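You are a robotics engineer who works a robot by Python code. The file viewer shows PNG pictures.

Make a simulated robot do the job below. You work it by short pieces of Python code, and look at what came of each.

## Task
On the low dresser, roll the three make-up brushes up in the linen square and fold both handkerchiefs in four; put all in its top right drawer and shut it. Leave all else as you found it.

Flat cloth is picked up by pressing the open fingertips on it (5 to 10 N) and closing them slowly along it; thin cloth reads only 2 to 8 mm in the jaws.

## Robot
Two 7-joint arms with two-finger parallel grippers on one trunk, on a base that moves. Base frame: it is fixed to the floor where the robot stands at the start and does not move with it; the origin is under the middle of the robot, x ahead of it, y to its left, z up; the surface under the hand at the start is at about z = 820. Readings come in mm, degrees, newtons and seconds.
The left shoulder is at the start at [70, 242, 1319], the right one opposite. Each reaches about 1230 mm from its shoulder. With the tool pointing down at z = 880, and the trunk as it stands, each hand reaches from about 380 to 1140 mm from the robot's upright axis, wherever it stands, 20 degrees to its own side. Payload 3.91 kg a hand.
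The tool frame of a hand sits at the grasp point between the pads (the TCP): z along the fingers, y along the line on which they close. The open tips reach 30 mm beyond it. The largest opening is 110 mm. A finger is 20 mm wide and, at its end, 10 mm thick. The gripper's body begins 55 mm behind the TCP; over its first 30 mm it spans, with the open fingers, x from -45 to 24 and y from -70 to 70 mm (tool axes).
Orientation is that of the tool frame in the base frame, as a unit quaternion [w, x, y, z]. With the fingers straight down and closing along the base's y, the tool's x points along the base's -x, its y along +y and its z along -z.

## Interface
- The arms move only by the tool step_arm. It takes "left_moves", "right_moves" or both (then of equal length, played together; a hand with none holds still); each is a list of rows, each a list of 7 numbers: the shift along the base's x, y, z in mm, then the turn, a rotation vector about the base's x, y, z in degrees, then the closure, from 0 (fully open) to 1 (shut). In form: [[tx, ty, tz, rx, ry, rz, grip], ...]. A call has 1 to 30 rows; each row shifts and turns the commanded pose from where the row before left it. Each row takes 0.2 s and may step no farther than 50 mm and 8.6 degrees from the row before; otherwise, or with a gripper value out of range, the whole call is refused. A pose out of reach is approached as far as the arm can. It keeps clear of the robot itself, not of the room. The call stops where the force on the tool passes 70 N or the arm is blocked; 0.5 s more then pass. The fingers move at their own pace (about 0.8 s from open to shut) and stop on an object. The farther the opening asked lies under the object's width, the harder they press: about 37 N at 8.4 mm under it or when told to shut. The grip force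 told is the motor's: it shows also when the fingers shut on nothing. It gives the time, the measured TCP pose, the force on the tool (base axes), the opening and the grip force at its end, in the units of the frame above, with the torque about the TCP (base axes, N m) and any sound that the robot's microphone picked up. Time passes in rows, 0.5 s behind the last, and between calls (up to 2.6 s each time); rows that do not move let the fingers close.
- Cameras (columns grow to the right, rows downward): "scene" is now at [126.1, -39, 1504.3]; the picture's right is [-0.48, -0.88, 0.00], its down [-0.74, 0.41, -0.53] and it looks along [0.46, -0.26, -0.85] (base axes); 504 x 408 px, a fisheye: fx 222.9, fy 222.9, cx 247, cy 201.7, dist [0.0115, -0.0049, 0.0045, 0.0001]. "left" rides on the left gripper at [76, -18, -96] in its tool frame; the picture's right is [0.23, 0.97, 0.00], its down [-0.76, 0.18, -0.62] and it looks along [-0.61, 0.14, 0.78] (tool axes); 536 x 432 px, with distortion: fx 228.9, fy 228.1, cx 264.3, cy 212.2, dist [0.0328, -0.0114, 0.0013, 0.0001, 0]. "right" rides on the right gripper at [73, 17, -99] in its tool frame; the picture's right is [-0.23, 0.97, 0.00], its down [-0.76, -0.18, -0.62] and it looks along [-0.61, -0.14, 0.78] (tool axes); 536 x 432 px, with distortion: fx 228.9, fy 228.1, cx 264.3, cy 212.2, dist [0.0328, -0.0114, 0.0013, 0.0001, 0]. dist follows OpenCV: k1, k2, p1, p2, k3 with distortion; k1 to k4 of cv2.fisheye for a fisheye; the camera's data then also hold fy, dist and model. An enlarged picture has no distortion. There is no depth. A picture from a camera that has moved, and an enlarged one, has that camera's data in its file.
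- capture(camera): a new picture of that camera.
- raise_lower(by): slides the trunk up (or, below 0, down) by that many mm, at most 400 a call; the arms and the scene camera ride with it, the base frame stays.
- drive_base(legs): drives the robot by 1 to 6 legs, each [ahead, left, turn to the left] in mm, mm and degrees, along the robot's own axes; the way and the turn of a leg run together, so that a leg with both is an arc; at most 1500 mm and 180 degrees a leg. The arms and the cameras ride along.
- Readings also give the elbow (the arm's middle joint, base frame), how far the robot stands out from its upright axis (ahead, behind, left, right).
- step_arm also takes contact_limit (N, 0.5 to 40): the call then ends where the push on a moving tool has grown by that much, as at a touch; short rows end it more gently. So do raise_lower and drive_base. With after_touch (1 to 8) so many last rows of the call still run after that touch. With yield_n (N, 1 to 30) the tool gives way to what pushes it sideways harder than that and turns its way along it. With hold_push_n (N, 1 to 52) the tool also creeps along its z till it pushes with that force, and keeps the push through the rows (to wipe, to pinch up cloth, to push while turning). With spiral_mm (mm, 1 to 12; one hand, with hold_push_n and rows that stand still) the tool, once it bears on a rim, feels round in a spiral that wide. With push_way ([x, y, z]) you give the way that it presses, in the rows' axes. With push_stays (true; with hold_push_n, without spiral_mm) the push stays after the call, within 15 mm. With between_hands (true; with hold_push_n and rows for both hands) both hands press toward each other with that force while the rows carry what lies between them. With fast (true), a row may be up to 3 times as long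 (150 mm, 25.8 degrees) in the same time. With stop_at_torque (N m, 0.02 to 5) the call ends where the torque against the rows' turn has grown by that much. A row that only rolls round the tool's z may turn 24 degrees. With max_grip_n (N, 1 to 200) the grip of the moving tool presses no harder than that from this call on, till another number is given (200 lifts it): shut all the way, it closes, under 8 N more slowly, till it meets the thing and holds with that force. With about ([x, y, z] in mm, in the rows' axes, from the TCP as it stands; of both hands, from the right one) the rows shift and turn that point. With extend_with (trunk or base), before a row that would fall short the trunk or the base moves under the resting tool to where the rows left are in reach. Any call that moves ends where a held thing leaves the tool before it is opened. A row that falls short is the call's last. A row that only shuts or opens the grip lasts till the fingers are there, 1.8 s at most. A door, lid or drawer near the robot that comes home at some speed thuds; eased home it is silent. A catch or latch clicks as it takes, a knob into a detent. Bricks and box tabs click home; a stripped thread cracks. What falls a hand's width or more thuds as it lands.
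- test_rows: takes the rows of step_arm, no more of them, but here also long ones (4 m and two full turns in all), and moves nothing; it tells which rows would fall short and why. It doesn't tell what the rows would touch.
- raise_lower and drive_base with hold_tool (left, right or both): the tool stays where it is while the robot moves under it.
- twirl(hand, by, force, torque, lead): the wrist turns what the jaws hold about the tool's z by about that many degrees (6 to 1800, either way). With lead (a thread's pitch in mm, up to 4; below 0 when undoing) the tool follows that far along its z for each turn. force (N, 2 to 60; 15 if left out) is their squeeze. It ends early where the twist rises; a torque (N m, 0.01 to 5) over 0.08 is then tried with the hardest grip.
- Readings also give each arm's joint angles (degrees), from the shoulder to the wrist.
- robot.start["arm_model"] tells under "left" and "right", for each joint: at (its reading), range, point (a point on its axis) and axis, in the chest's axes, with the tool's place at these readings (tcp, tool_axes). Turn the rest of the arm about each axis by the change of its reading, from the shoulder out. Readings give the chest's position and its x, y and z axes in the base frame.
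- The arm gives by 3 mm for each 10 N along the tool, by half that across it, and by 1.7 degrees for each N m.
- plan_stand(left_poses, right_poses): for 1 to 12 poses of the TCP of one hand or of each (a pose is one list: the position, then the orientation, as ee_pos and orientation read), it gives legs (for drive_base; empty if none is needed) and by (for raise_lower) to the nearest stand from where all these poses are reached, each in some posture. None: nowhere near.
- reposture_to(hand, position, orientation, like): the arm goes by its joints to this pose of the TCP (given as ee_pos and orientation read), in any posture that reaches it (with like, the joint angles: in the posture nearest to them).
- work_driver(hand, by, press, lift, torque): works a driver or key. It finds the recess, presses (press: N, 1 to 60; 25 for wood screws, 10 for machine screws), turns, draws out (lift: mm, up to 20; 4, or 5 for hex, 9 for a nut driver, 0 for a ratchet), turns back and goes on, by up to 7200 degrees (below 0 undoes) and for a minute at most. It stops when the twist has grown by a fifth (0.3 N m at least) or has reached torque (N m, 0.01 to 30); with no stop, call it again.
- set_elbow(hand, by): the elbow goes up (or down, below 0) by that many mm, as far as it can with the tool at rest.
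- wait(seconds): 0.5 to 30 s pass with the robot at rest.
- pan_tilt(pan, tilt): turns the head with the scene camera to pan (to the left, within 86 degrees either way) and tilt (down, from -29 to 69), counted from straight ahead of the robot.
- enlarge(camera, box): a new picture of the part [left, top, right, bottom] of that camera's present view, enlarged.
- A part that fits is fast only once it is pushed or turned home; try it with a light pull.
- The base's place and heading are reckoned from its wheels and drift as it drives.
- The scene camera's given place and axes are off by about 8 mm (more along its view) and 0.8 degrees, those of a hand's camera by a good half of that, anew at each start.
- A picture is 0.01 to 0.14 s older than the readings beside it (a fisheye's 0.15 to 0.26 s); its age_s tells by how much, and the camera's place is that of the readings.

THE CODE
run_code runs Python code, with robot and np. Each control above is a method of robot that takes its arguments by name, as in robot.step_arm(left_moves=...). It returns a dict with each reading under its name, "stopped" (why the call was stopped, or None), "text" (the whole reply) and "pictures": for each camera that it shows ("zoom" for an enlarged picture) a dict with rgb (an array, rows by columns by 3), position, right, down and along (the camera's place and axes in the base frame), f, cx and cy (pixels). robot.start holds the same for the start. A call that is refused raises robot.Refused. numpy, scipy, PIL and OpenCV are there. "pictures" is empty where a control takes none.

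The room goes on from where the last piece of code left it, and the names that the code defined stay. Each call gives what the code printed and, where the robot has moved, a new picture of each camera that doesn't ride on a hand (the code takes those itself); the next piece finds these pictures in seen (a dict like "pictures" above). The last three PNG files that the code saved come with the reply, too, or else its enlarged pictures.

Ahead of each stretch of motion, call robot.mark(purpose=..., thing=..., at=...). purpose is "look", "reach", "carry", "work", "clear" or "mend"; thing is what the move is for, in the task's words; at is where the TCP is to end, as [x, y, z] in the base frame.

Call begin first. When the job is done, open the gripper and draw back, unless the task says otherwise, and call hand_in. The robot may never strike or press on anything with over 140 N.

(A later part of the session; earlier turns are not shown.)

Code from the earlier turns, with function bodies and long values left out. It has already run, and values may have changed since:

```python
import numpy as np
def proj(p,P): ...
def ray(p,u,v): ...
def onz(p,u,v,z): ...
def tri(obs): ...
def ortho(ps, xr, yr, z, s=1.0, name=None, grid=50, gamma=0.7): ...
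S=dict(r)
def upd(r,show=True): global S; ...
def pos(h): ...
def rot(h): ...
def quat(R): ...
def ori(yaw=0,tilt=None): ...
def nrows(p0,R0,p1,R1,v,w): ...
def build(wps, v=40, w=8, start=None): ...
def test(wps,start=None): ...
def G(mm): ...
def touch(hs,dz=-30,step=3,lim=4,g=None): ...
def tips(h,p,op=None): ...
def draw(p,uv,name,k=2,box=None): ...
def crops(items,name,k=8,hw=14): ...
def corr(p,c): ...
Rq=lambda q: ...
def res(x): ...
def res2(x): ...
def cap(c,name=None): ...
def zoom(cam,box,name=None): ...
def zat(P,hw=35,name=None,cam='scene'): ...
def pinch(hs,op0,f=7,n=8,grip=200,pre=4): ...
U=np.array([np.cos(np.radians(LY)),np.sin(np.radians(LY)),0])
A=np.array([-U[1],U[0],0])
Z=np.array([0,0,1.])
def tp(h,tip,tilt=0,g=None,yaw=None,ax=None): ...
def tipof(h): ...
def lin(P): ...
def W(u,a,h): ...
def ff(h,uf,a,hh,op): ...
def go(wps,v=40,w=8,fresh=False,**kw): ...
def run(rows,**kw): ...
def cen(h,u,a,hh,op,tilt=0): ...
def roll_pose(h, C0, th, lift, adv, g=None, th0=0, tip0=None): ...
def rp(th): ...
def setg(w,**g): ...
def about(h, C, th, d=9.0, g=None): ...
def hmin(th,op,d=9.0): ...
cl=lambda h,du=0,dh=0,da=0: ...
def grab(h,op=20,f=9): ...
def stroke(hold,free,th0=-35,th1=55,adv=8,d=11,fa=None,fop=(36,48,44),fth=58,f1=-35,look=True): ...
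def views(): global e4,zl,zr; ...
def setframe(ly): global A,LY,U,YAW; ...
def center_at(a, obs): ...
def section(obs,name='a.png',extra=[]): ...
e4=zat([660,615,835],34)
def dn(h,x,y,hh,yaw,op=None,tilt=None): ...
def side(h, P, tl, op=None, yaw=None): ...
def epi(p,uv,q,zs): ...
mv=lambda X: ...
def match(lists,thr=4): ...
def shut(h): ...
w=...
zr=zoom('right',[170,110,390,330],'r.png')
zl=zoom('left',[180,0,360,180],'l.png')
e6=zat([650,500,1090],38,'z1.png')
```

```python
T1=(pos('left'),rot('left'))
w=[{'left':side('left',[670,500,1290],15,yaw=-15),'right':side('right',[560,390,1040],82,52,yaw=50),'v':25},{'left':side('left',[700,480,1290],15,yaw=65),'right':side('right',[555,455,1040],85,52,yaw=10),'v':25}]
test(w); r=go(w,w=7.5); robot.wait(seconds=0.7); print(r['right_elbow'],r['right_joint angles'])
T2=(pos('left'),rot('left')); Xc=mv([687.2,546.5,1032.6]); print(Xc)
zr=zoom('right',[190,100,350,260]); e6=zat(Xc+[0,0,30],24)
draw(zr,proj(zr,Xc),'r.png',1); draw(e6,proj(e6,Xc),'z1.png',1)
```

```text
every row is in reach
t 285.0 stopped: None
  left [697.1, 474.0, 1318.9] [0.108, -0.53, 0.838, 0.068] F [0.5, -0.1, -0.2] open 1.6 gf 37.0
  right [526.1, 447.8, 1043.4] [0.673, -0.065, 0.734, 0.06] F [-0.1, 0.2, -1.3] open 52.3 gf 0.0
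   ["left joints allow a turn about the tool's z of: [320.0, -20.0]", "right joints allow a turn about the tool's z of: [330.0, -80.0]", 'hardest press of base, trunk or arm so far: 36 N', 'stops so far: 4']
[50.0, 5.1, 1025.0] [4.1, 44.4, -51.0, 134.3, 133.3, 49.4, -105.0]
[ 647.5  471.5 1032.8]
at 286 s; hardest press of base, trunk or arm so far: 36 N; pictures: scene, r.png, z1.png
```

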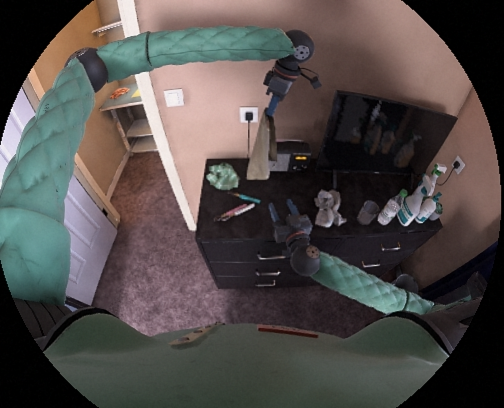

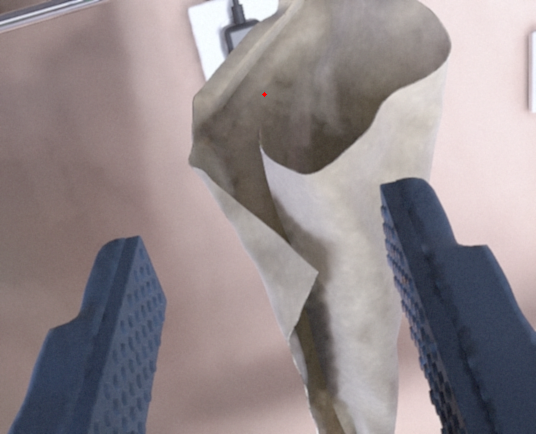

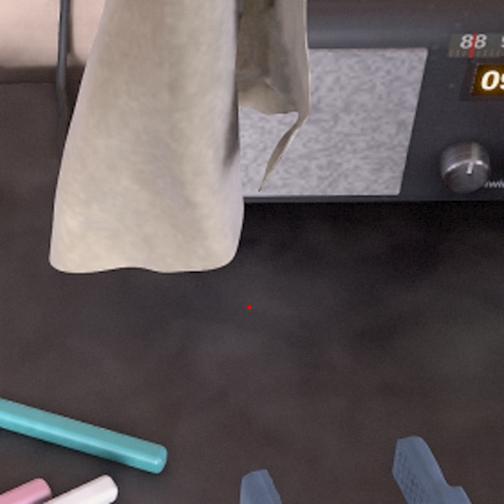

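```python
match([(zr,[(318,272),(261,145),(289,338),(190,163),(305,173),(450,50)]),(e6,[(259,191),(308,113),(243,200),(230,262),(55,268),(297,115)])],3)
print(tipof('left')); zl=zoom('left',[180,0,360,180],'l.png'); e7=zat([660,480,1130],26,'z1.png'); zr2=zoom('right',[210,130,330,250],'r.png')
```

```text
0 (318, 272) 1 (259, 191) [ 642.8  475.4 1104.9] 1.0
0 (318, 272) 1 (243, 200) [ 641.   478.4 1103.1] 2.3
0 (261, 145) 1 (259, 191) [ 684.2  467.  1062.8] 2.8
0 (261, 145) 1 (243, 200) [ 682.   470.3 1061.2] 0.9
0 (289, 338) 1 (308, 113) [ 649.8  458.3 1137.4] 0.7
0 (289, 338) 1 (297, 115) [ 649.8  460.3 1136.9] 1.3
0 (190, 163) 1 (308, 113) [ 719.3  438.3 1072.9] 0.3
0 (190, 163) 1 (297, 115) [ 719.3  440.6 1072.4] 2.7
0 (305, 173) 1 (230, 262) [ 645.5  480.8 1063.6] 1.4
0 (450, 50) 1 (55, 268) [ 669.9  549.3 1041.4] 1.9
[ 700.4  480.9 1289.9]
at 286 s; hardest press of base, trunk or arm so far: 36 N; pictures: l.png, z1.png, r.png
```

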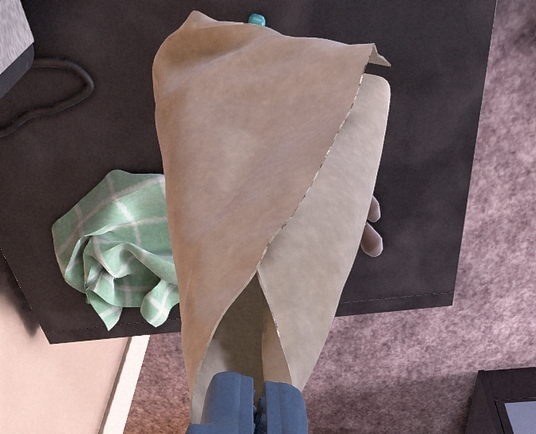

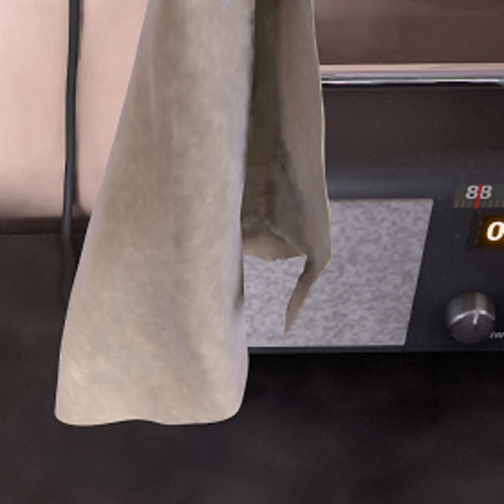

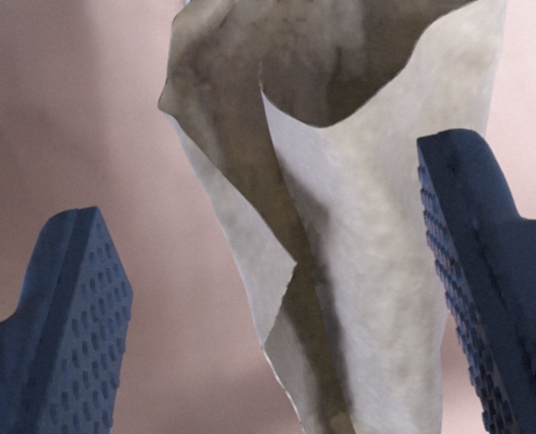

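```python
w=[{'right':side('right',[615,468,1105],85,32,yaw=-8),'v':18},{'right':side('right',[659,465,1110],85,30,yaw=-8),'v':9}]
test(w); r=go(w,show=False)
zr2=zoom('right',[200,120,340,260],'r.png'); e7=zat([660,480,1120],20,'z1.png'); print(tipof('right'),r['stopped'])
```

```text
every row is in reach
[ 659.8  461.9 1110.1] None
at 289 s; hardest press of base, trunk or arm so far: 36 N; pictures: scene, r.png, z1.png
```

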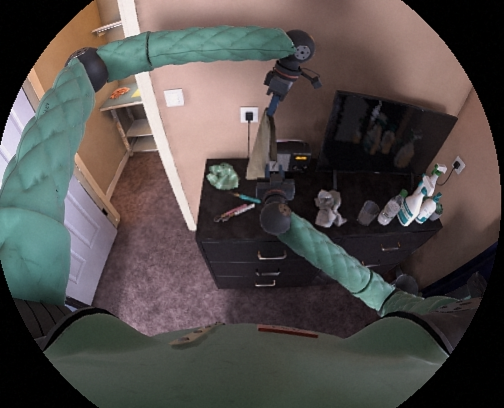

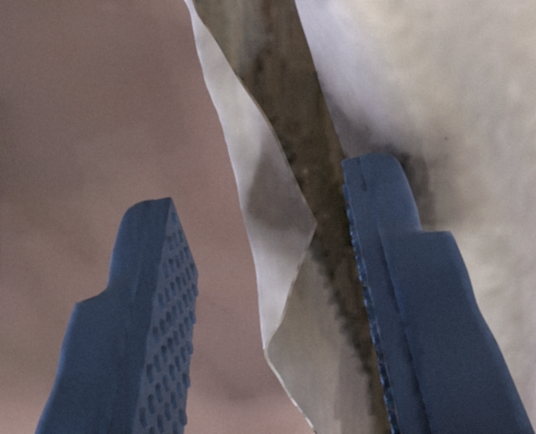

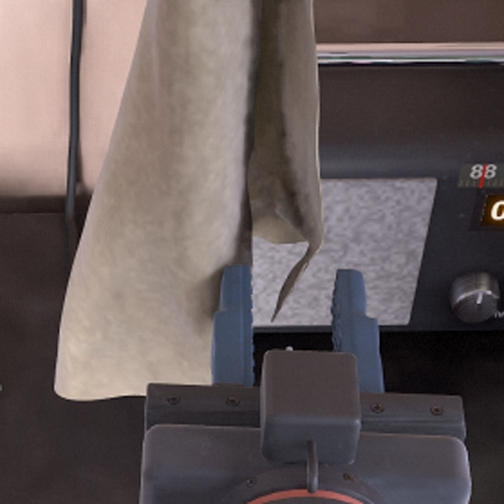

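```python
r=shut('right')
if r['right_opening']>0.4:
    w=[{'left':side('left',[680,500,1270],15,yaw=20),'right':side('right',[630,430,1130],70,yaw=15),'v':25},
       {'left':side('left',[620,505,1220],15,yaw=-40),'right':side('right',[575,350,1150],50,yaw=50),'v':25},
       {'left':side('left',[540,500,1160],20,yaw=-100),'right':side('right',[505,305,1160],25,yaw=80),'v':25}]
    test(w); r=go(w,w=7.5); robot.wait(seconds=0.5)
cap('left','l.png'); cap('right','r.png'); e7=zat([520,400,1060],62,'z1.png')
```

```text
t 290.1 stopped: None
  left [696.9, 474.0, 1319.2] [0.108, -0.53, 0.838, 0.068] F [0.2, 0.1, -0.4] open 1.6 gf 36.5
  right [630.2, 466.2, 1113.3] [0.673, 0.055, 0.736, -0.047] F [-0.3, 0.7, -1.5] open 1.6 gf 36.7
   ["right joints allow a turn about the tool's z of: [130.0, -110.0]", 'hardest press of base, trunk or arm so far: 36 N', 'stops so far: 4']
right hand would fall short: row 3, 4, 5, 6, 7, 8, 9, 10, 11, 12 (row 3: joint 5 at its end (1 is at the shoulder); short by 17.0 mm and 8.0 degrees; another posture of the arm reaches the last pose; with extend_with the robot looks for a place from which the rows are in reach)
t 292.3 stopped: None
  left [676.8, 494.0, 1302.7] [0.123, -0.233, 0.964, 0.032] F [-0.2, -0.4, -0.5] open 1.6 gf 36.8
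  right [611.0, 435.6, 1131.8] [0.604, -0.06, 0.794, 0.039] F [-0.1, 0.3, -1.5] open 1.6 gf 36.8
   ['right hand out of reach, approached as far as the arm can: row 5 (row 5: joint 5 at its end (1 is at the shoulder); short by 7.0 mm and 3.0 degrees)', "left joints allow a turn about the tool's z of: [290.0, -50.0]", "right joints allow a turn about the tool's z of: [270.0, -110.0]", 'hardest press of base, trunk or arm so far: 36 N', 'stops so far: 4']
at 293 s; hardest press of base, trunk or arm so far: 36 N; pictures: scene, l.png, r.png, z1.png
```

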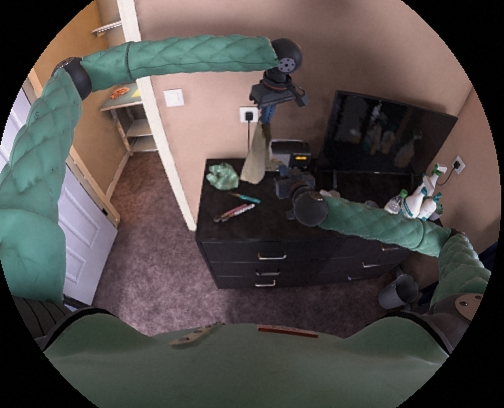

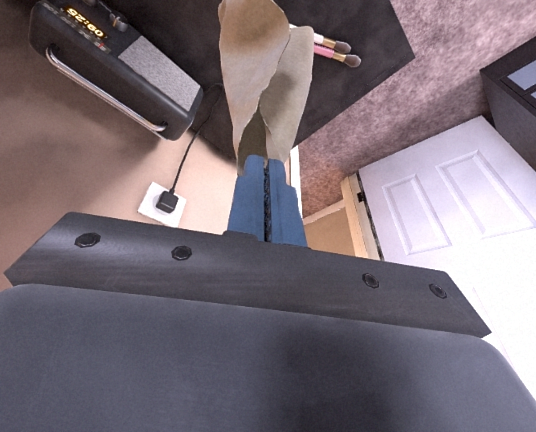

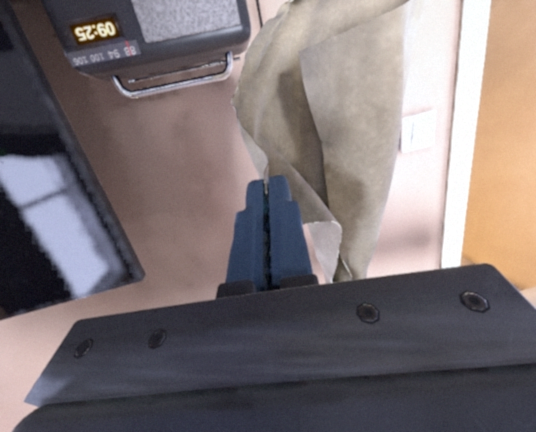

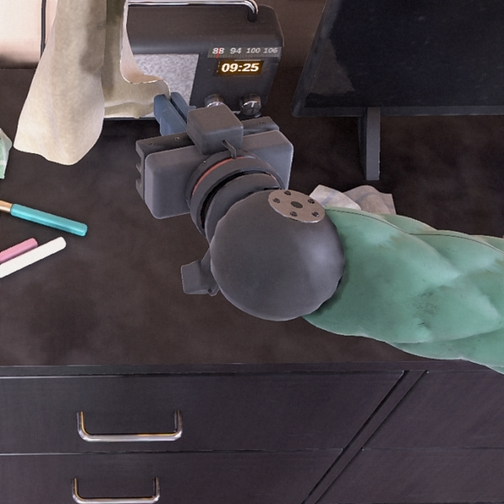

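```python
def test(wps,start=None,v=40,w=8):
    hands=[h for h in('left','right') if any(h in x for x in wps)]
    rows=build(wps,v,w,start)
    if len(rows[hands[0]])>30: rows=build(wps,1e4,90,start)
    t=robot.test_rows(**{h+'_moves':rows[h] for h in rows})['text']; ok='every row is in reach' in t and 'short' not in t
    if not ok: print('TEST:',t)
    return ok
def safe(wps,v=40,w=8,**kw):
    if not test(wps,None,v,w): raise RuntimeError('not in reach')
    return go(wps,v,w,**kw)
print(S['right_joint angles'],S['right_elbow'],tipof('right'))
w=[{'left':side('left',[675,500,1270],15,yaw=15),'right':side('right',[635,430,1125],85,yaw=20),'v':25},
   {'left':side('left',[660,510,1250],15,yaw=-25),'right':side('right',[620,390,1130],85,yaw=55),'v':25},
   {'left':side('left',[620,505,1220],15,yaw=-60),'right':side('right',[585,350,1150],72,yaw=85),'v':25},
   {'left':side('left',[540,500,1160],20,yaw=-100),'right':side('right',[505,305,1160],25,yaw=80),'v':25}]
print(test(w,w=7.5))
```

```text
[41.2, 51.1, -71.9, 136.3, 163.1, 67.4, -103.7] [243.0, -55.0, 1160.0] [ 639.6  439.6 1123.8]
True
at 293 s; hardest press of base, trunk or arm so far: 36 N; pictures: scene
```

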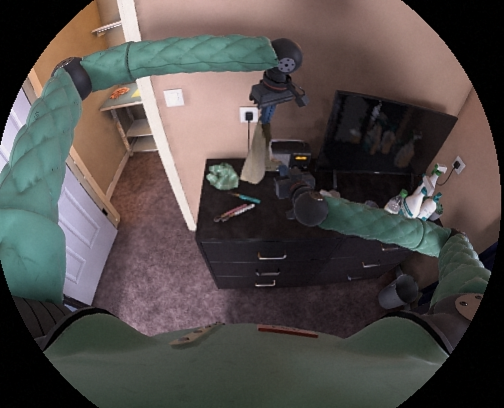

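```python
r=safe(w,w=7.5,fresh=True); robot.wait(seconds=0.5); print(r['right_joint angles'],r['right_elbow'])
cap('left','l.png'); cap('right','r.png'); e7=zat([520,400,1060],62,'z1.png')
```

```text
t 297.5 stopped: None
  left [541.9, 510.6, 1188.0] [0.11, 0.754, 0.634, -0.135] F [0.0, 0.5, -0.5] open 1.6 gf 37.1
  right [501.8, 292.8, 1187.2] [0.166, -0.628, 0.747, 0.139] F [0.6, -0.4, 0.6] open 1.6 gf 37.3
   ["left joints allow a turn about the tool's z of: [160.0, -170.0]", "right joints allow a turn about the tool's z of: [200.0, -140.0]", 'hardest press of base, trunk or arm so far: 36 N', 'stops so far: 4']
[56.5, 73.6, -61.8, 134.4, 92.2, -71.1, -29.3] [145.0, -156.0, 1342.0]
at 298 s; hardest press of base, trunk or arm so far: 36 N; pictures: scene, l.png, r.png, z1.png
```

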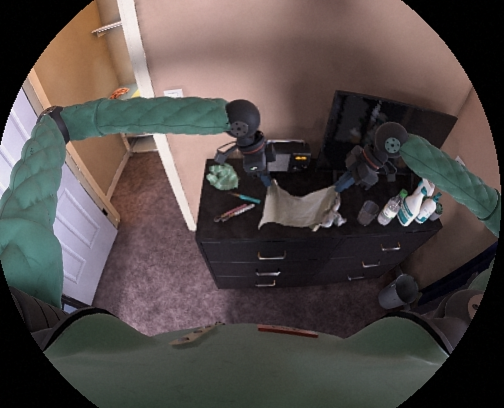

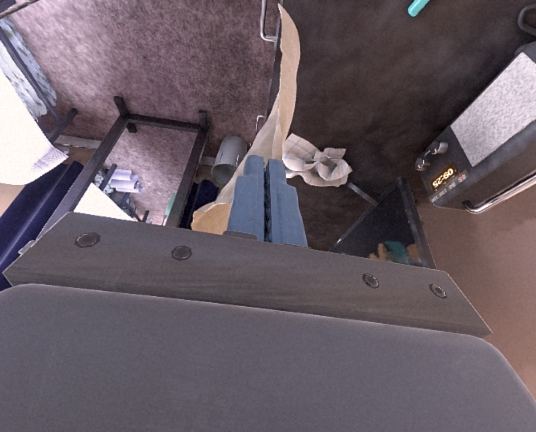

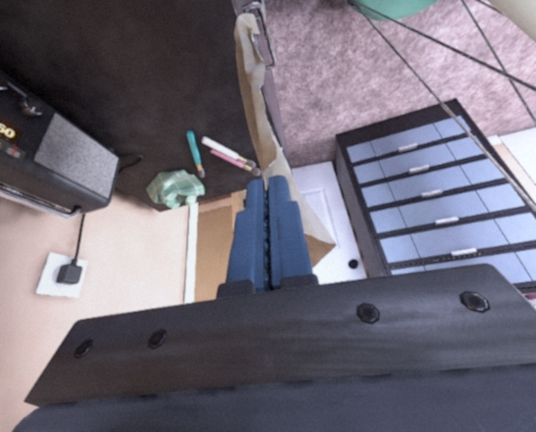

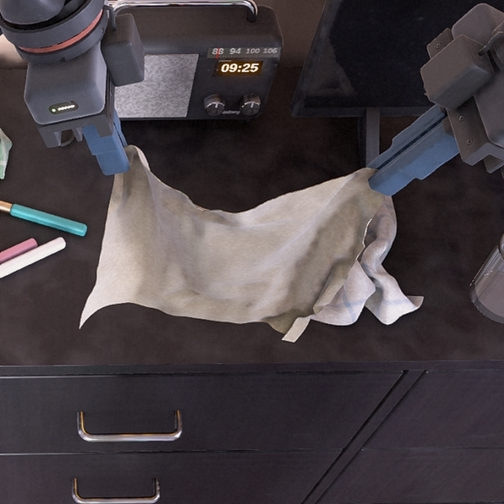

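```python
setframe(-11.0)
def two(cx,cy,hh,sep,tl=20,op=None):
    c=np.array([cx,cy,820.+hh]); return {'left':side('left',c+A*sep/2,tl,op),'right':side('right',c-A*sep/2,tl,op)}
r=safe([{**two(505,400,300,214),'v':12}],show=False)
r=safe([{**two(505,400,300,240),'v':2}],contact_limit=1.5)
SEP=np.linalg.norm(tipof('left')-tipof('right')); print(SEP)
e7=zat([510,400,1020],62,'z1.png')
```

```text
t 304.0 stopped: stopped in row 7 (left hand): the force on the tool changed by as much as was asked; the commanded pose now lies on the row's line, as far along as the tool got
  left [530.2, 526.3, 1148.2] [0.108, 0.76, 0.626, -0.136] F [-0.4, -1.7, -0.5] open 1.6 gf 36.8
  right [480.0, 273.9, 1146.9] [0.133, -0.626, 0.76, 0.114] F [0.7, 0.8, 0.4] open 1.6 gf 37.2
   ["left joints allow a turn about the tool's z of: [170.0, -180.0]", "right joints allow a turn about the tool's z of: [200.0, -140.0]", 'hardest press of base, trunk or arm so far: 36 N', 'stops so far: 4', "stopped in row 7 (left hand): the force on the tool changed by as much as was asked; the commanded pose now lies on the row's line, as far along as the tool got"]
236.7405714289268
at 304 s; hardest press of base, trunk or arm so far: 36 N; pictures: scene, z1.png
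```

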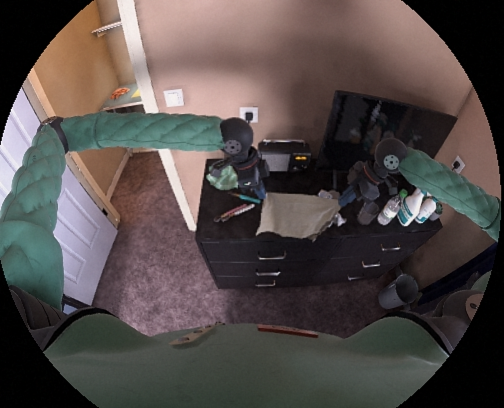

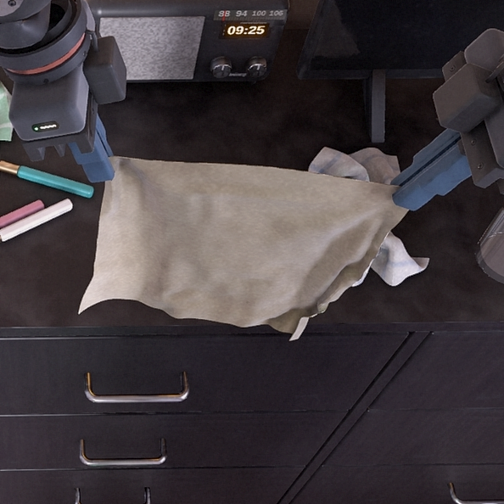

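```python
w=[{**two(495,402,220,234),'v':28},{**two(497,402,155,234),'v':22},{**two(560,393,115,234),'v':20},{**two(650,376,60,234),'v':20},{**two(730,361,28,234),'v':16},{**two(806,346,10,234),'v':12}]
r=safe(w,fresh=True); print(r['right_elbow'])
e7=zat([690,380,830],46,'z1.png')
```

```text
t 310.9 stopped: None
  left [831.7, 471.7, 857.3] [0.11, 0.76, 0.626, -0.133] F [0.0, 0.0, -0.3] open 1.6 gf 36.9
  right [781.2, 222.4, 858.7] [0.133, -0.626, 0.76, 0.109] F [0.3, -0.5, 0.5] open 1.6 gf 37.6
   ["left joints allow a turn about the tool's z of: [120.0, -220.0]", "right joints allow a turn about the tool's z of: [230.0, -110.0]", 'hardest press of base, trunk or arm so far: 36 N', 'stops so far: 4']
[315.0, -27.0, 1185.0]
at 311 s; hardest press of base, trunk or arm so far: 36 N; pictures: scene, z1.png
```

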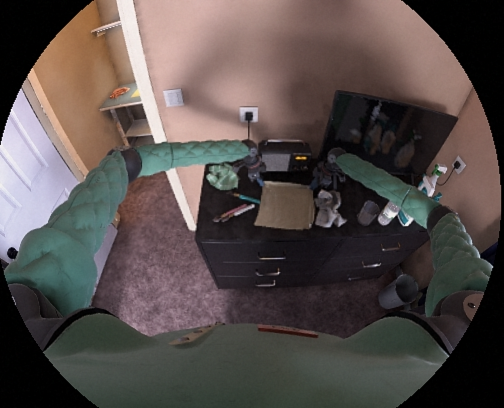

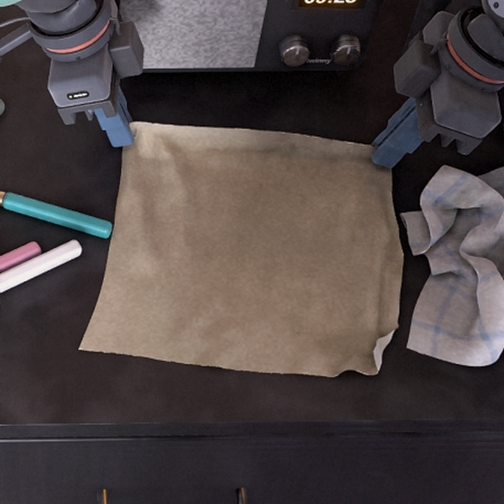

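```python
r=safe([{**two(806,346,7,234,op=0),'n':1},{**two(807,346,7,234,op=22),'n':3},{**two(812,345,22,246,op=24),'v':8},{**two(806,346,60,262,tl=12,op=40),'v':16}],show=False)
e7=zat([690,620,830],30,'z1.png'); a=ortho([e7],(580,830),(460,760),828,s=2.5,name='o1.png',grid=20)
robot.mark(purpose='reach',thing='make-up brushes',at=[680,605,885])
r=safe([{'left':dn('left',690,600,50,-68,60),'right':dn('right',680,230,110,79,40),'v':35}])
zl=cap('left','l.png'); a=ortho([zl],(600,830),(480,760),828,s=2.5,name='o2.png',grid=20)
e8=zat([700,370,830],46); a=ortho([e8],(530,880),(180,560),822,s=2.2,name='z1.png',grid=20)
```

```text
t 317.1 stopped: None
  left [690.1, 600.6, 900.2] [0.002, 0.559, 0.829, 0.002] F [0.3, 0.2, -0.1] open 60.1 gf 0.0
  right [678.1, 231.7, 962.4] [0.001, -0.637, 0.771, -0.001] F [-0.1, -0.8, 0.3] open 40.6 gf 0.1
   ["left joints allow a turn about the tool's z of: [180.0, -220.0]", "right joints allow a turn about the tool's z of: [240.0, -140.0]", 'hardest press of base, trunk or arm so far: 36 N', 'stops so far: 4']
at 317 s; hardest press of base, trunk or arm so far: 36 N; pictures: scene, l.png, o2.png, z1.png
```

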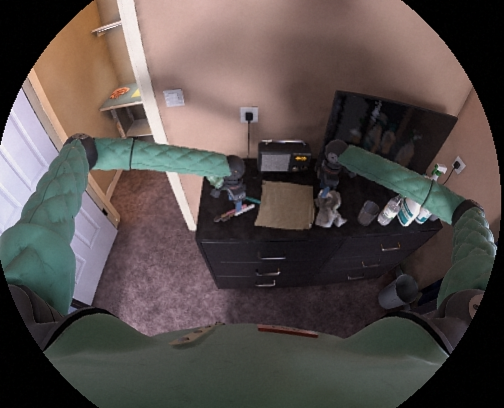

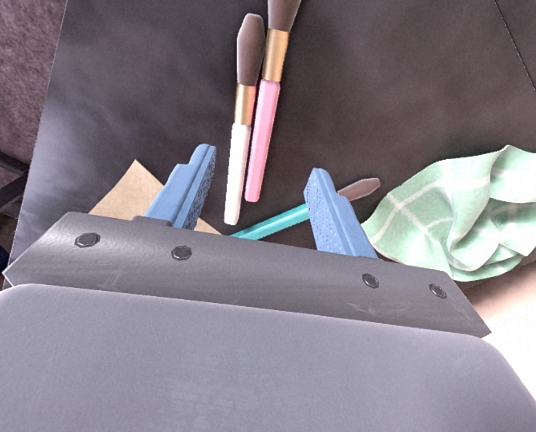

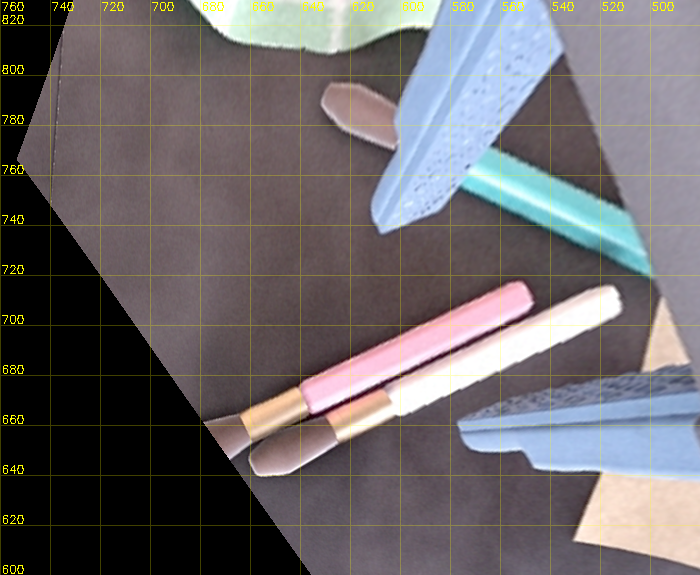

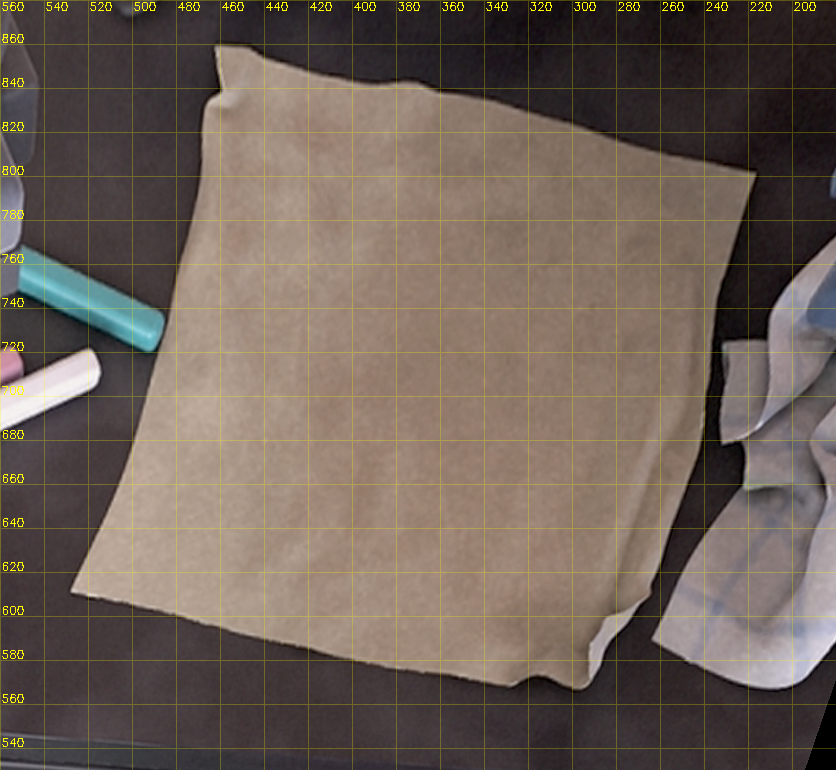

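```python
setframe(-13.0); O=np.array([582,403,820.])
r=safe([{'left':dn('left',745,560,40,-100,38),'v':22},{'left':dn('left',756.5,553,22,-114,38),'v':14}],show=False)
zl=cap('left'); a=ortho([zl],(680,830),(470,660),828,s=3,name='o2.png',grid=20)
r=safe([{'left':dn('left',756.5,553,1.5,-114,36),'v':7},{'left':(None,None,G(9)),'n':3},{'left':(None,None,None),'n':2}],max_grip_n=12)
if 11<r['left_opening']<17:
    robot.mark(purpose='carry',thing='make-up brushes',at=list(W(100,-13,33)))
    P=W(100,-13,0)
    r=safe([{'left':dn('left',755,550,22,-114),'v':11},{'left':dn('left',735,500,36,-110),'v':26},{'left':dn('left',P[0]+6,P[1]+20,32,-103),'v':32},{'left':dn('left',P[0],P[1],14,-103),'v':16},{'left':dn('left',P[0],P[1],3.2,-103),'v':6},
            {'left':(None,None,G(26)),'n':3},{'left':(None,None,None),'n':1},{'left':dn('left',P[0],P[1]+2,26,-103),'v':12},{'left':dn('left',700,480,45,-72,50),'v':30}])
zl=cap('left','l.png'); e8=zat([680,480,830],46); a=ortho([e8],(540,830),(230,720),828,s=2.2,name='z1.png',grid=20)
```

```text
t 322.0 stopped: None
  left [756.9, 553.6, 851.2] [0.003, 0.839, 0.545, -0.001] F [0.3, 0.3, 0.9] open 12.5 gf 11.5
  right [678.5, 231.5, 962.4] [0.001, -0.637, 0.771, -0.001] F [-0.2, -0.7, 0.3] open 40.6 gf 0.0
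   ["left joints allow a turn about the tool's z of: [130.0, -220.0]", 'hardest press of base, trunk or arm so far: 36 N', 'stops so far: 4']
t 327.2 stopped: None
  left [700.4, 480.4, 895.4] [0.002, 0.586, 0.81, 0.002] F [0.3, 0.0, 0.0] open 50.3 gf 0.1
  right [678.5, 231.3, 962.2] [0.001, -0.637, 0.771, -0.001] F [0.3, -1.0, 0.5] open 40.6 gf 0.0
   ["left joints allow a turn about the tool's z of: [180.0, -210.0]", 'hardest press of base, trunk or arm so far: 36 N', 'stops so far: 4']
at 327 s; hardest press of base, trunk or arm so far: 36 N; pictures: scene, o2.png, l.png, z1.png
```

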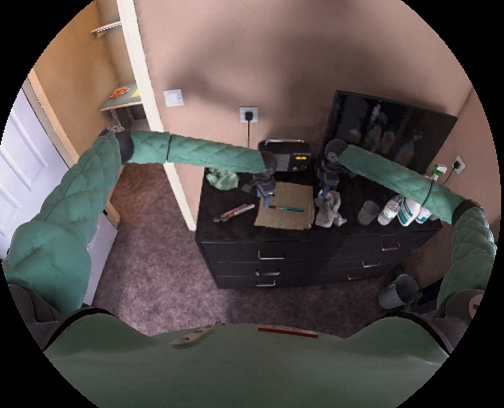

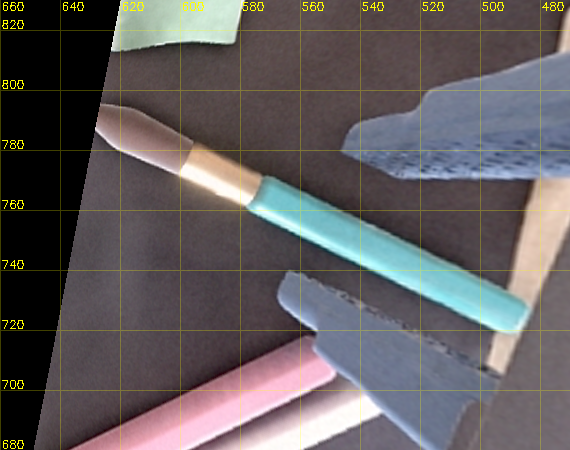

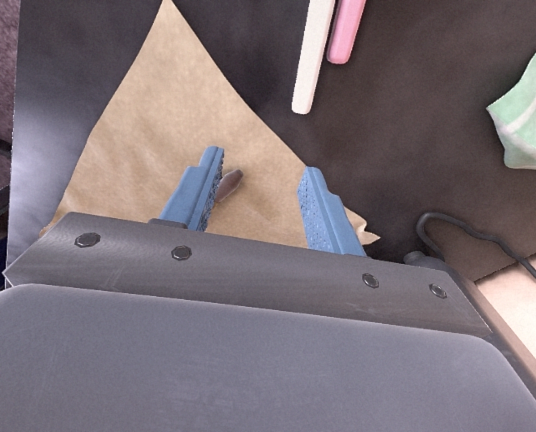

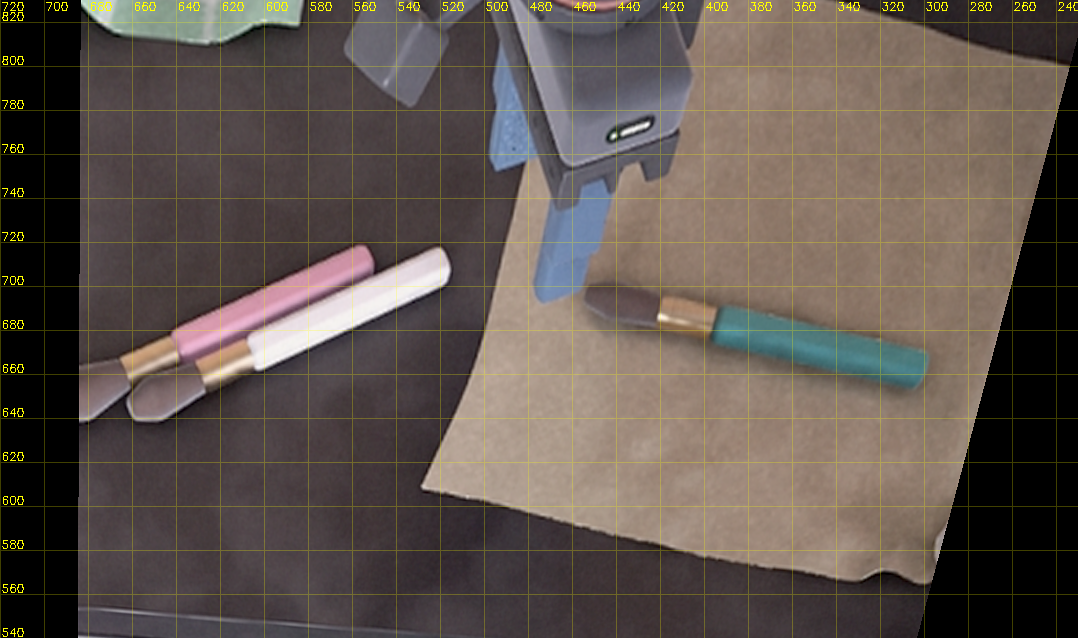

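```python
d=np.array([-0.427,0.904]); n_=np.array([0.904,0.427]); E=np.array([711,514.5])
a0=E-15*d-32*n_; a1=E+10*d-32*n_; g=np.array([712,551.])+68*d-8.5*n_
robot.mark(purpose='reach',thing='make-up brushes',at=[g[0],g[1],852])
r=safe([{'left':dn('left',*a0,18,-64.7,50),'v':18},{'left':dn('left',*a0,4,-64.7,50),'v':8},{'left':dn('left',*a1,4,-64.7,50),'v':6},{'left':dn('left',*(a1-3*d),24,-64.7,50),'v':12},{'left':dn('left',*g,24,-64.7,50),'v':25}],show=False)
zl=cap('left'); a=ortho([zl],(610,740),(500,720),828,s=3,name='o2.png',grid=20)
r=safe([{'left':dn('left',*g,1.5,-64.7,50),'v':8},{'left':(None,None,G(23)),'n':4},{'left':(None,None,None),'n':2}],max_grip_n=12)
zl=cap('left','l.png')
```

```text
t 339.3 stopped: None
  left [675.8, 609.1, 852.0] [0.0, 0.536, 0.844, 0.002] F [0.5, -0.1, 0.9] open 26.9 gf 9.7
  right [678.5, 231.4, 962.3] [0.001, -0.637, 0.771, -0.001] F [0.3, -0.9, 0.1] open 40.6 gf 0.0
   ["left joints allow a turn about the tool's z of: [190.0, -210.0]", 'hardest press of base, trunk or arm so far: 36 N', 'stops so far: 4']
at 339 s; hardest press of base, trunk or arm so far: 36 N; pictures: scene, o2.png, l.png
```

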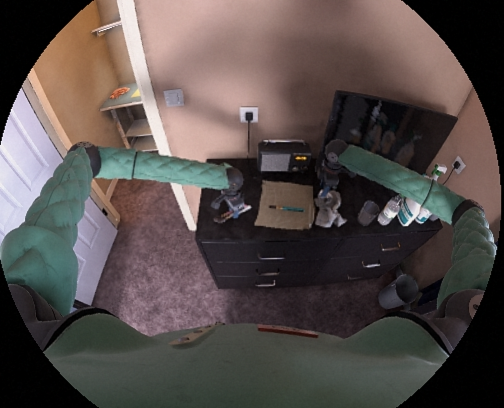

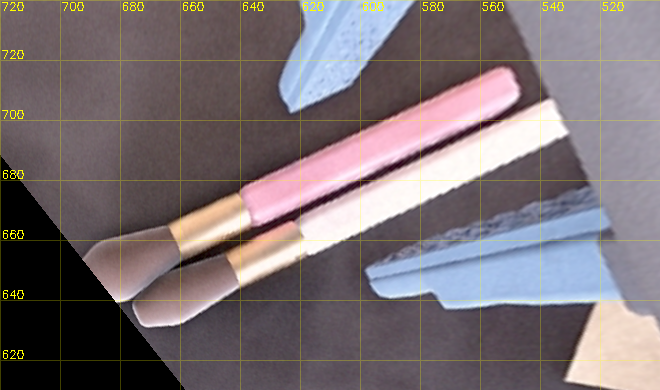

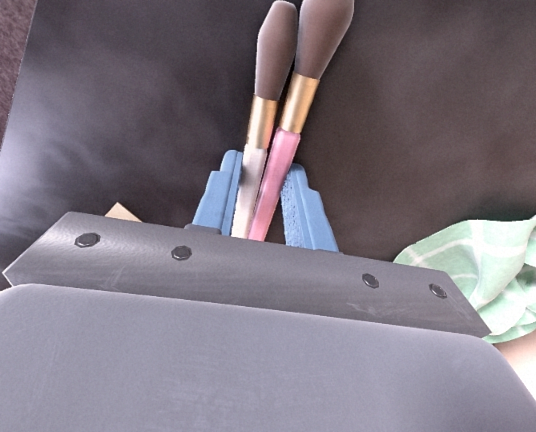

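```python
P=W(64,-14,0); robot.mark(purpose='carry',thing='make-up brushes',at=list(W(64,-14,33)))
r=safe([{'left':dn('left',g[0]-2,g[1]-4,22,-66),'v':11},{'left':dn('left',665,540,38,-78),'v':28},{'left':dn('left',P[0]+2,P[1]+25,34,-103),'v':30},{'left':dn('left',P[0],P[1],18,-103),'v':15},{'left':dn('left',P[0],P[1],3.5,-103),'v':6},
        {'left':(None,None,G(36)),'n':3},{'left':(None,None,None),'n':1}],show=False)
robot.mark(purpose='reach',thing='linen square',at=list(W(22,70,31)))
r=safe([{'left':dn('left',P[0],P[1]+2,26,-103),'right':dn('right',660,245,90,77,25),'v':12},{'left':cen('left',22,72,28,25),'right':cen('right',22,-62,28,25),'v':22}])
zl=cap('left'); zr=cap('right'); e8=zat([640,390,830],34)
a=ortho([zl],(540,720),(250,560),821.5,s=3,name='o1.png',grid=20);a=ortho([zr],(540,720),(250,560),821.5,s=3,name='o2.png',grid=20);a=ortho([e8],(540,720),(250,560),821.5,s=3,name='z1.png',grid=20)
print(W(0,72,0),W(0,-62,0))
```

```text
t 346.5 stopped: None
  left [620.2, 468.1, 877.3] [0.002, 0.782, 0.623, -0.002] F [0.2, 0.1, -0.2] open 24.2 gf 0.0
  right [588.3, 338.2, 879.9] [0.001, -0.626, 0.78, 0.0] F [0.1, -0.9, 0.5] open 25.4 gf 0.0
   ["left joints allow a turn about the tool's z of: [160.0, -230.0]", "right joints allow a turn about the tool's z of: [260.0, -160.0]", 'hardest press of base, trunk or arm so far: 36 N', 'stops so far: 4']
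[598.2 473.2 820. ] [568.1 342.6 820. ]
at 347 s; hardest press of base, trunk or arm so far: 36 N; pictures: scene, o1.png, o2.png, z1.png
```

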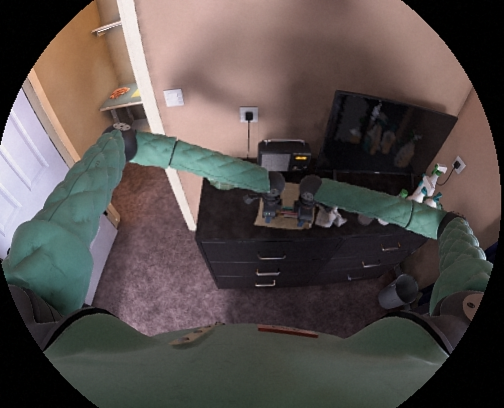

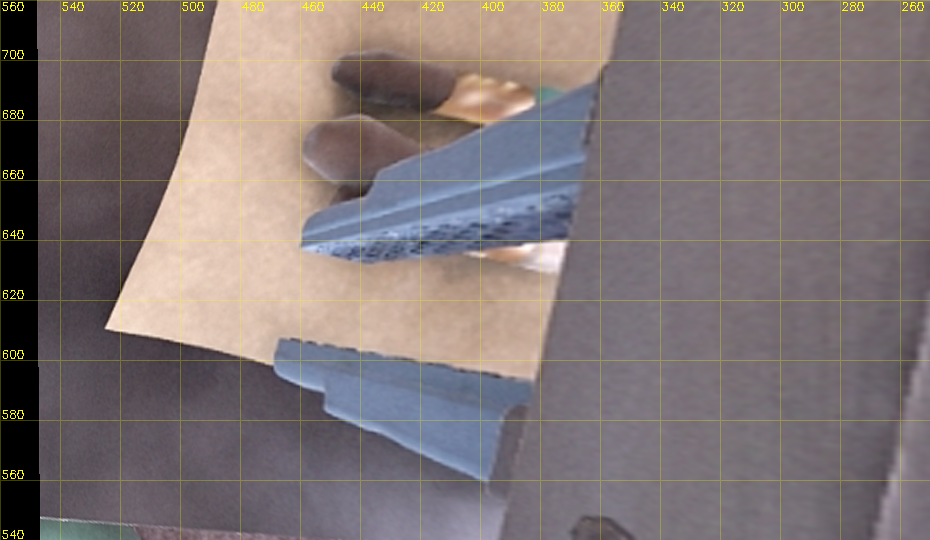

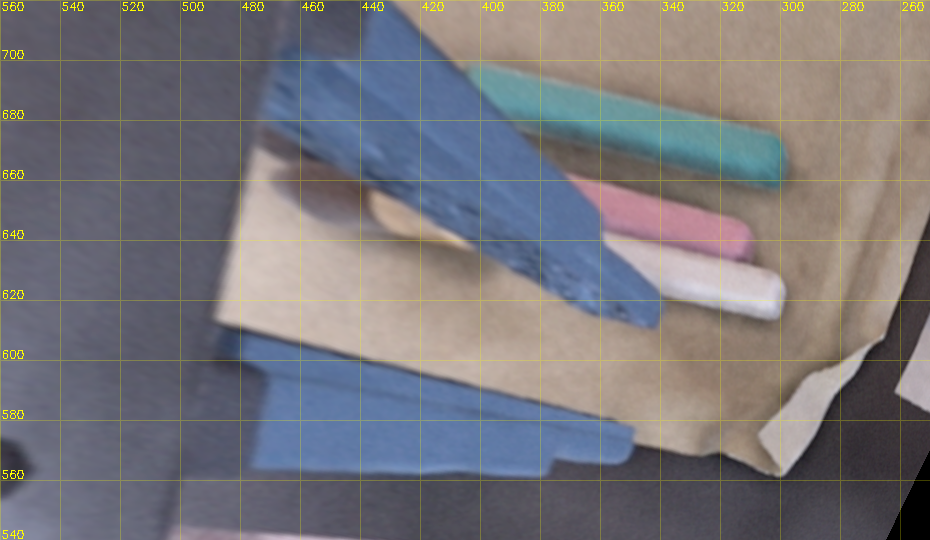

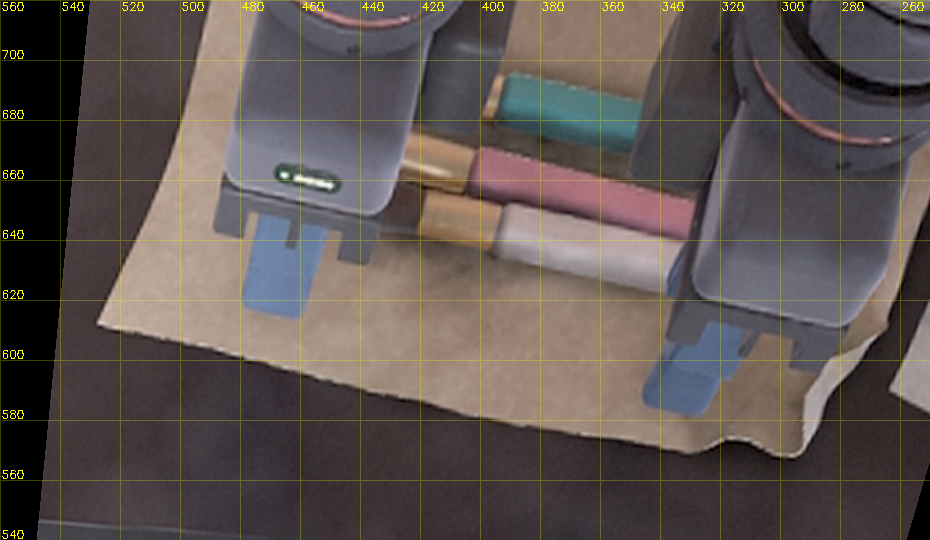

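```python
r=safe([{'left':cen('left',23,72,2.5,25),'right':cen('right',25.5,-62,2.5,25),'v':8}],show=False)
robot.mark(purpose='work',thing='linen square',at=list(W(72,0,55)))
r=pinch(['left','right'],25,n=7,pre=3)
if min(r['left_opening'],r['right_opening'])>0.8:
    P0={'left':W(23,72,0),'right':W(25,-62,0)}
    wps=[{**{h:tp(h,P0[h]+U*a+Z*b,t) for h in P0},'v':7} for a,b,t in[(2,12,0),(10,24,5),(20,31,12),(31,34,19),(40,32,26),(49,28,33)]]
    r=safe(wps,w=5,fresh=True)
def views(c=None):
    global zr,zl,e4
    zr=zoom('right',[100,10,420,330],'r.png');zl=zoom('left',[110,0,430,320],'l.png'); e4=zat(W(100,0,15) if c is None else c,34,'z1.png')
views()
```

```text
t 356.7 stopped: None
  left [620.6, 467.6, 851.3] [0.001, 0.783, 0.623, -0.001] F [1.0, 0.2, 5.3] open 1.6 gf 36.8
  right [592.1, 337.9, 851.3] [0.001, -0.625, 0.78, -0.003] F [-1.3, -0.9, 8.0] open 2.0 gf 11.7
   ["left joints allow a turn about the tool's z of: [160.0, -230.0]", "right joints allow a turn about the tool's z of: [260.0, -160.0]", 'hardest press of base, trunk or arm so far: 36 N', 'stops so far: 4']
t 360.1 stopped: None
  left [684.2, 453.2, 872.0] [-0.22, 0.752, 0.595, -0.177] F [-0.2, -0.7, 3.0] open 1.6 gf 36.5
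  right [655.7, 322.4, 869.9] [-0.178, -0.595, 0.751, 0.225] F [0.7, -0.1, 0.5] open 2.0 gf 12.4
   ["left joints allow a turn about the tool's z of: [130.0, -230.0]", "right joints allow a turn about the tool's z of: [210.0, -130.0]", 'hardest press of base, trunk or arm so far: 36 N', 'stops so far: 4']
at 361 s; hardest press of base, trunk or arm so far: 36 N; pictures: scene, r.png, l.png, z1.png
```

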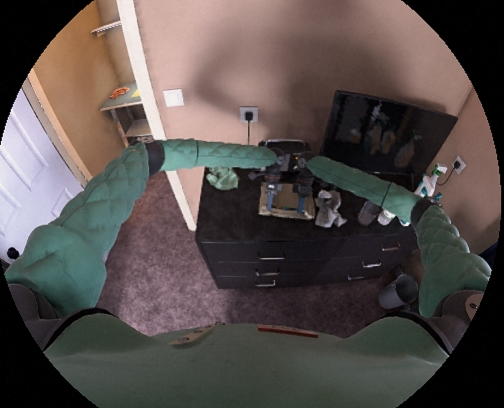

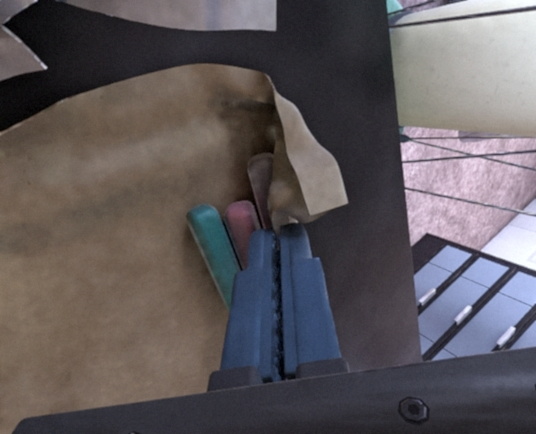

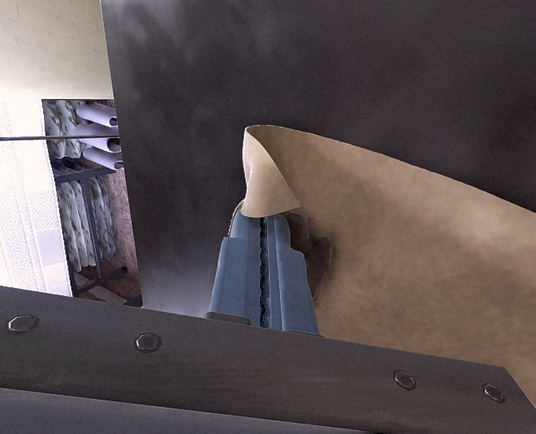

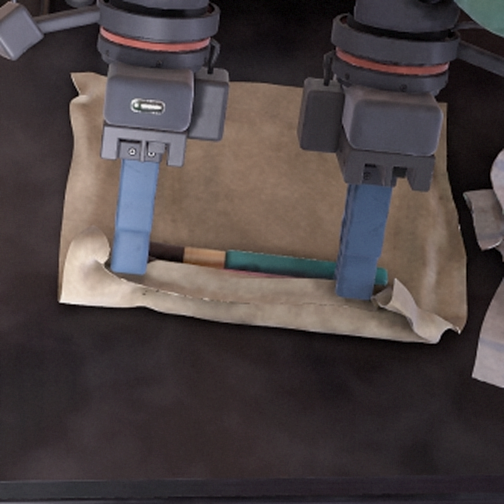

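```python
wps=[{**{h:tp(h,P0[h]+U*59+Z*29,35) for h in P0},'v':5},{**{h:tp(h,P0[h]+U*63+Z*31,33,G(14)) for h in P0},'n':3},{**{h:tp(h,P0[h]+U*72+Z*41,20,G(40)) for h in P0},'n':3},
     {'left':cen('left',62,62,58,70),'right':cen('right',62,-58,58,70),'n':4}]
r=safe(wps,w=5); views()
a=ortho([e4],(580,760),(230,540),835,s=3,name='z1.png',grid=20)
```

```text
t 363.8 stopped: None
  left [655.9, 450.0, 905.4] [0.003, 0.783, 0.623, 0.002] F [0.5, 0.4, -0.4] open 69.8 gf 0.1
  right [628.3, 332.9, 905.1] [0.001, -0.621, 0.784, 0.001] F [0.2, -1.0, 0.2] open 69.8 gf 0.0
   ["left joints allow a turn about the tool's z of: [160.0, -190.0]", "right joints allow a turn about the tool's z of: [230.0, -150.0]", 'hardest press of base, trunk or arm so far: 36 N', 'stops so far: 4']
at 364 s; hardest press of base, trunk or arm so far: 36 N; pictures: scene, r.png, l.png, z1.png
```

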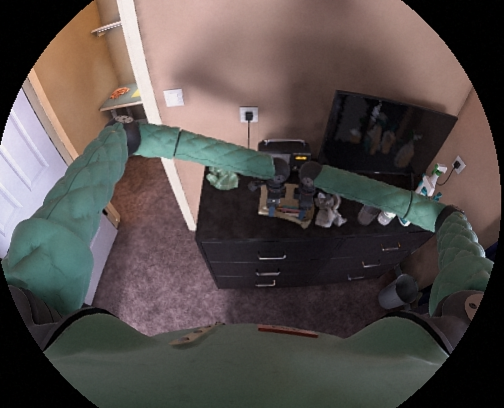

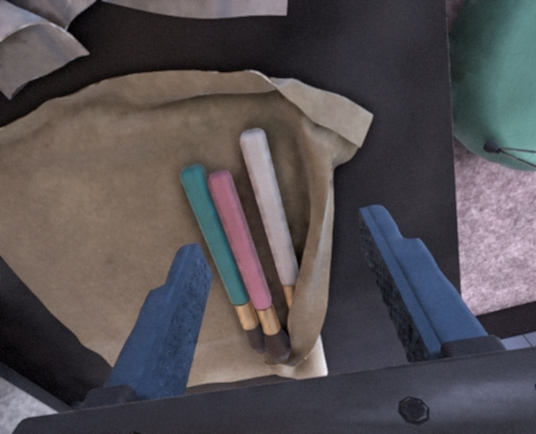

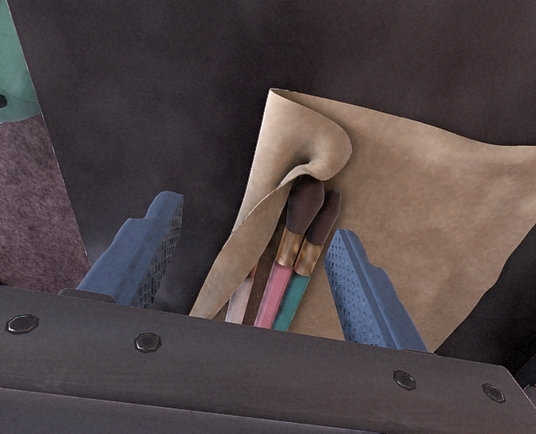

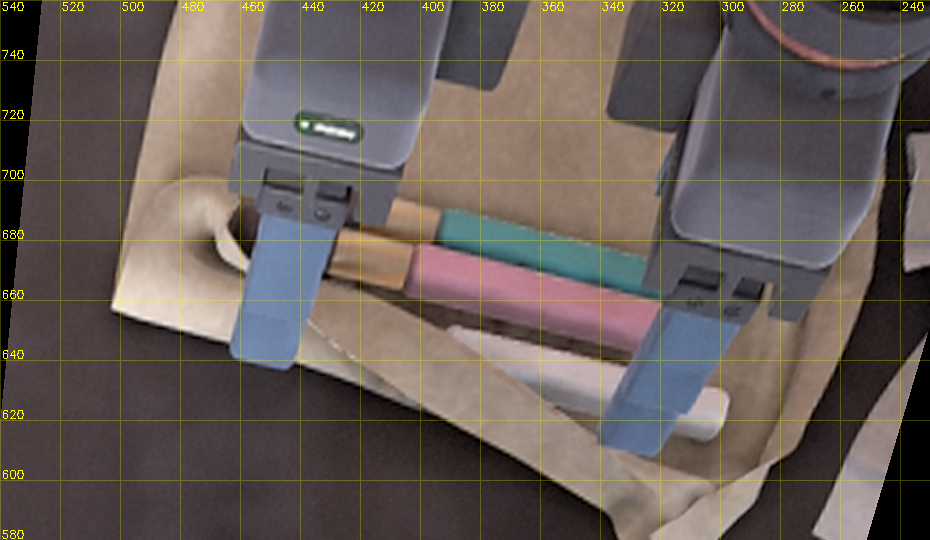

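```python
e5=zat(W(30,-50,15),18,'z1.png'); zr=zoom('right',[230,60,370,200],'r.png'); zl2=zoom('left',[200,120,340,260],'l.png')
```

```text
at 364 s; hardest press of base, trunk or arm so far: 36 N; pictures: z1.png, r.png, l.png
```

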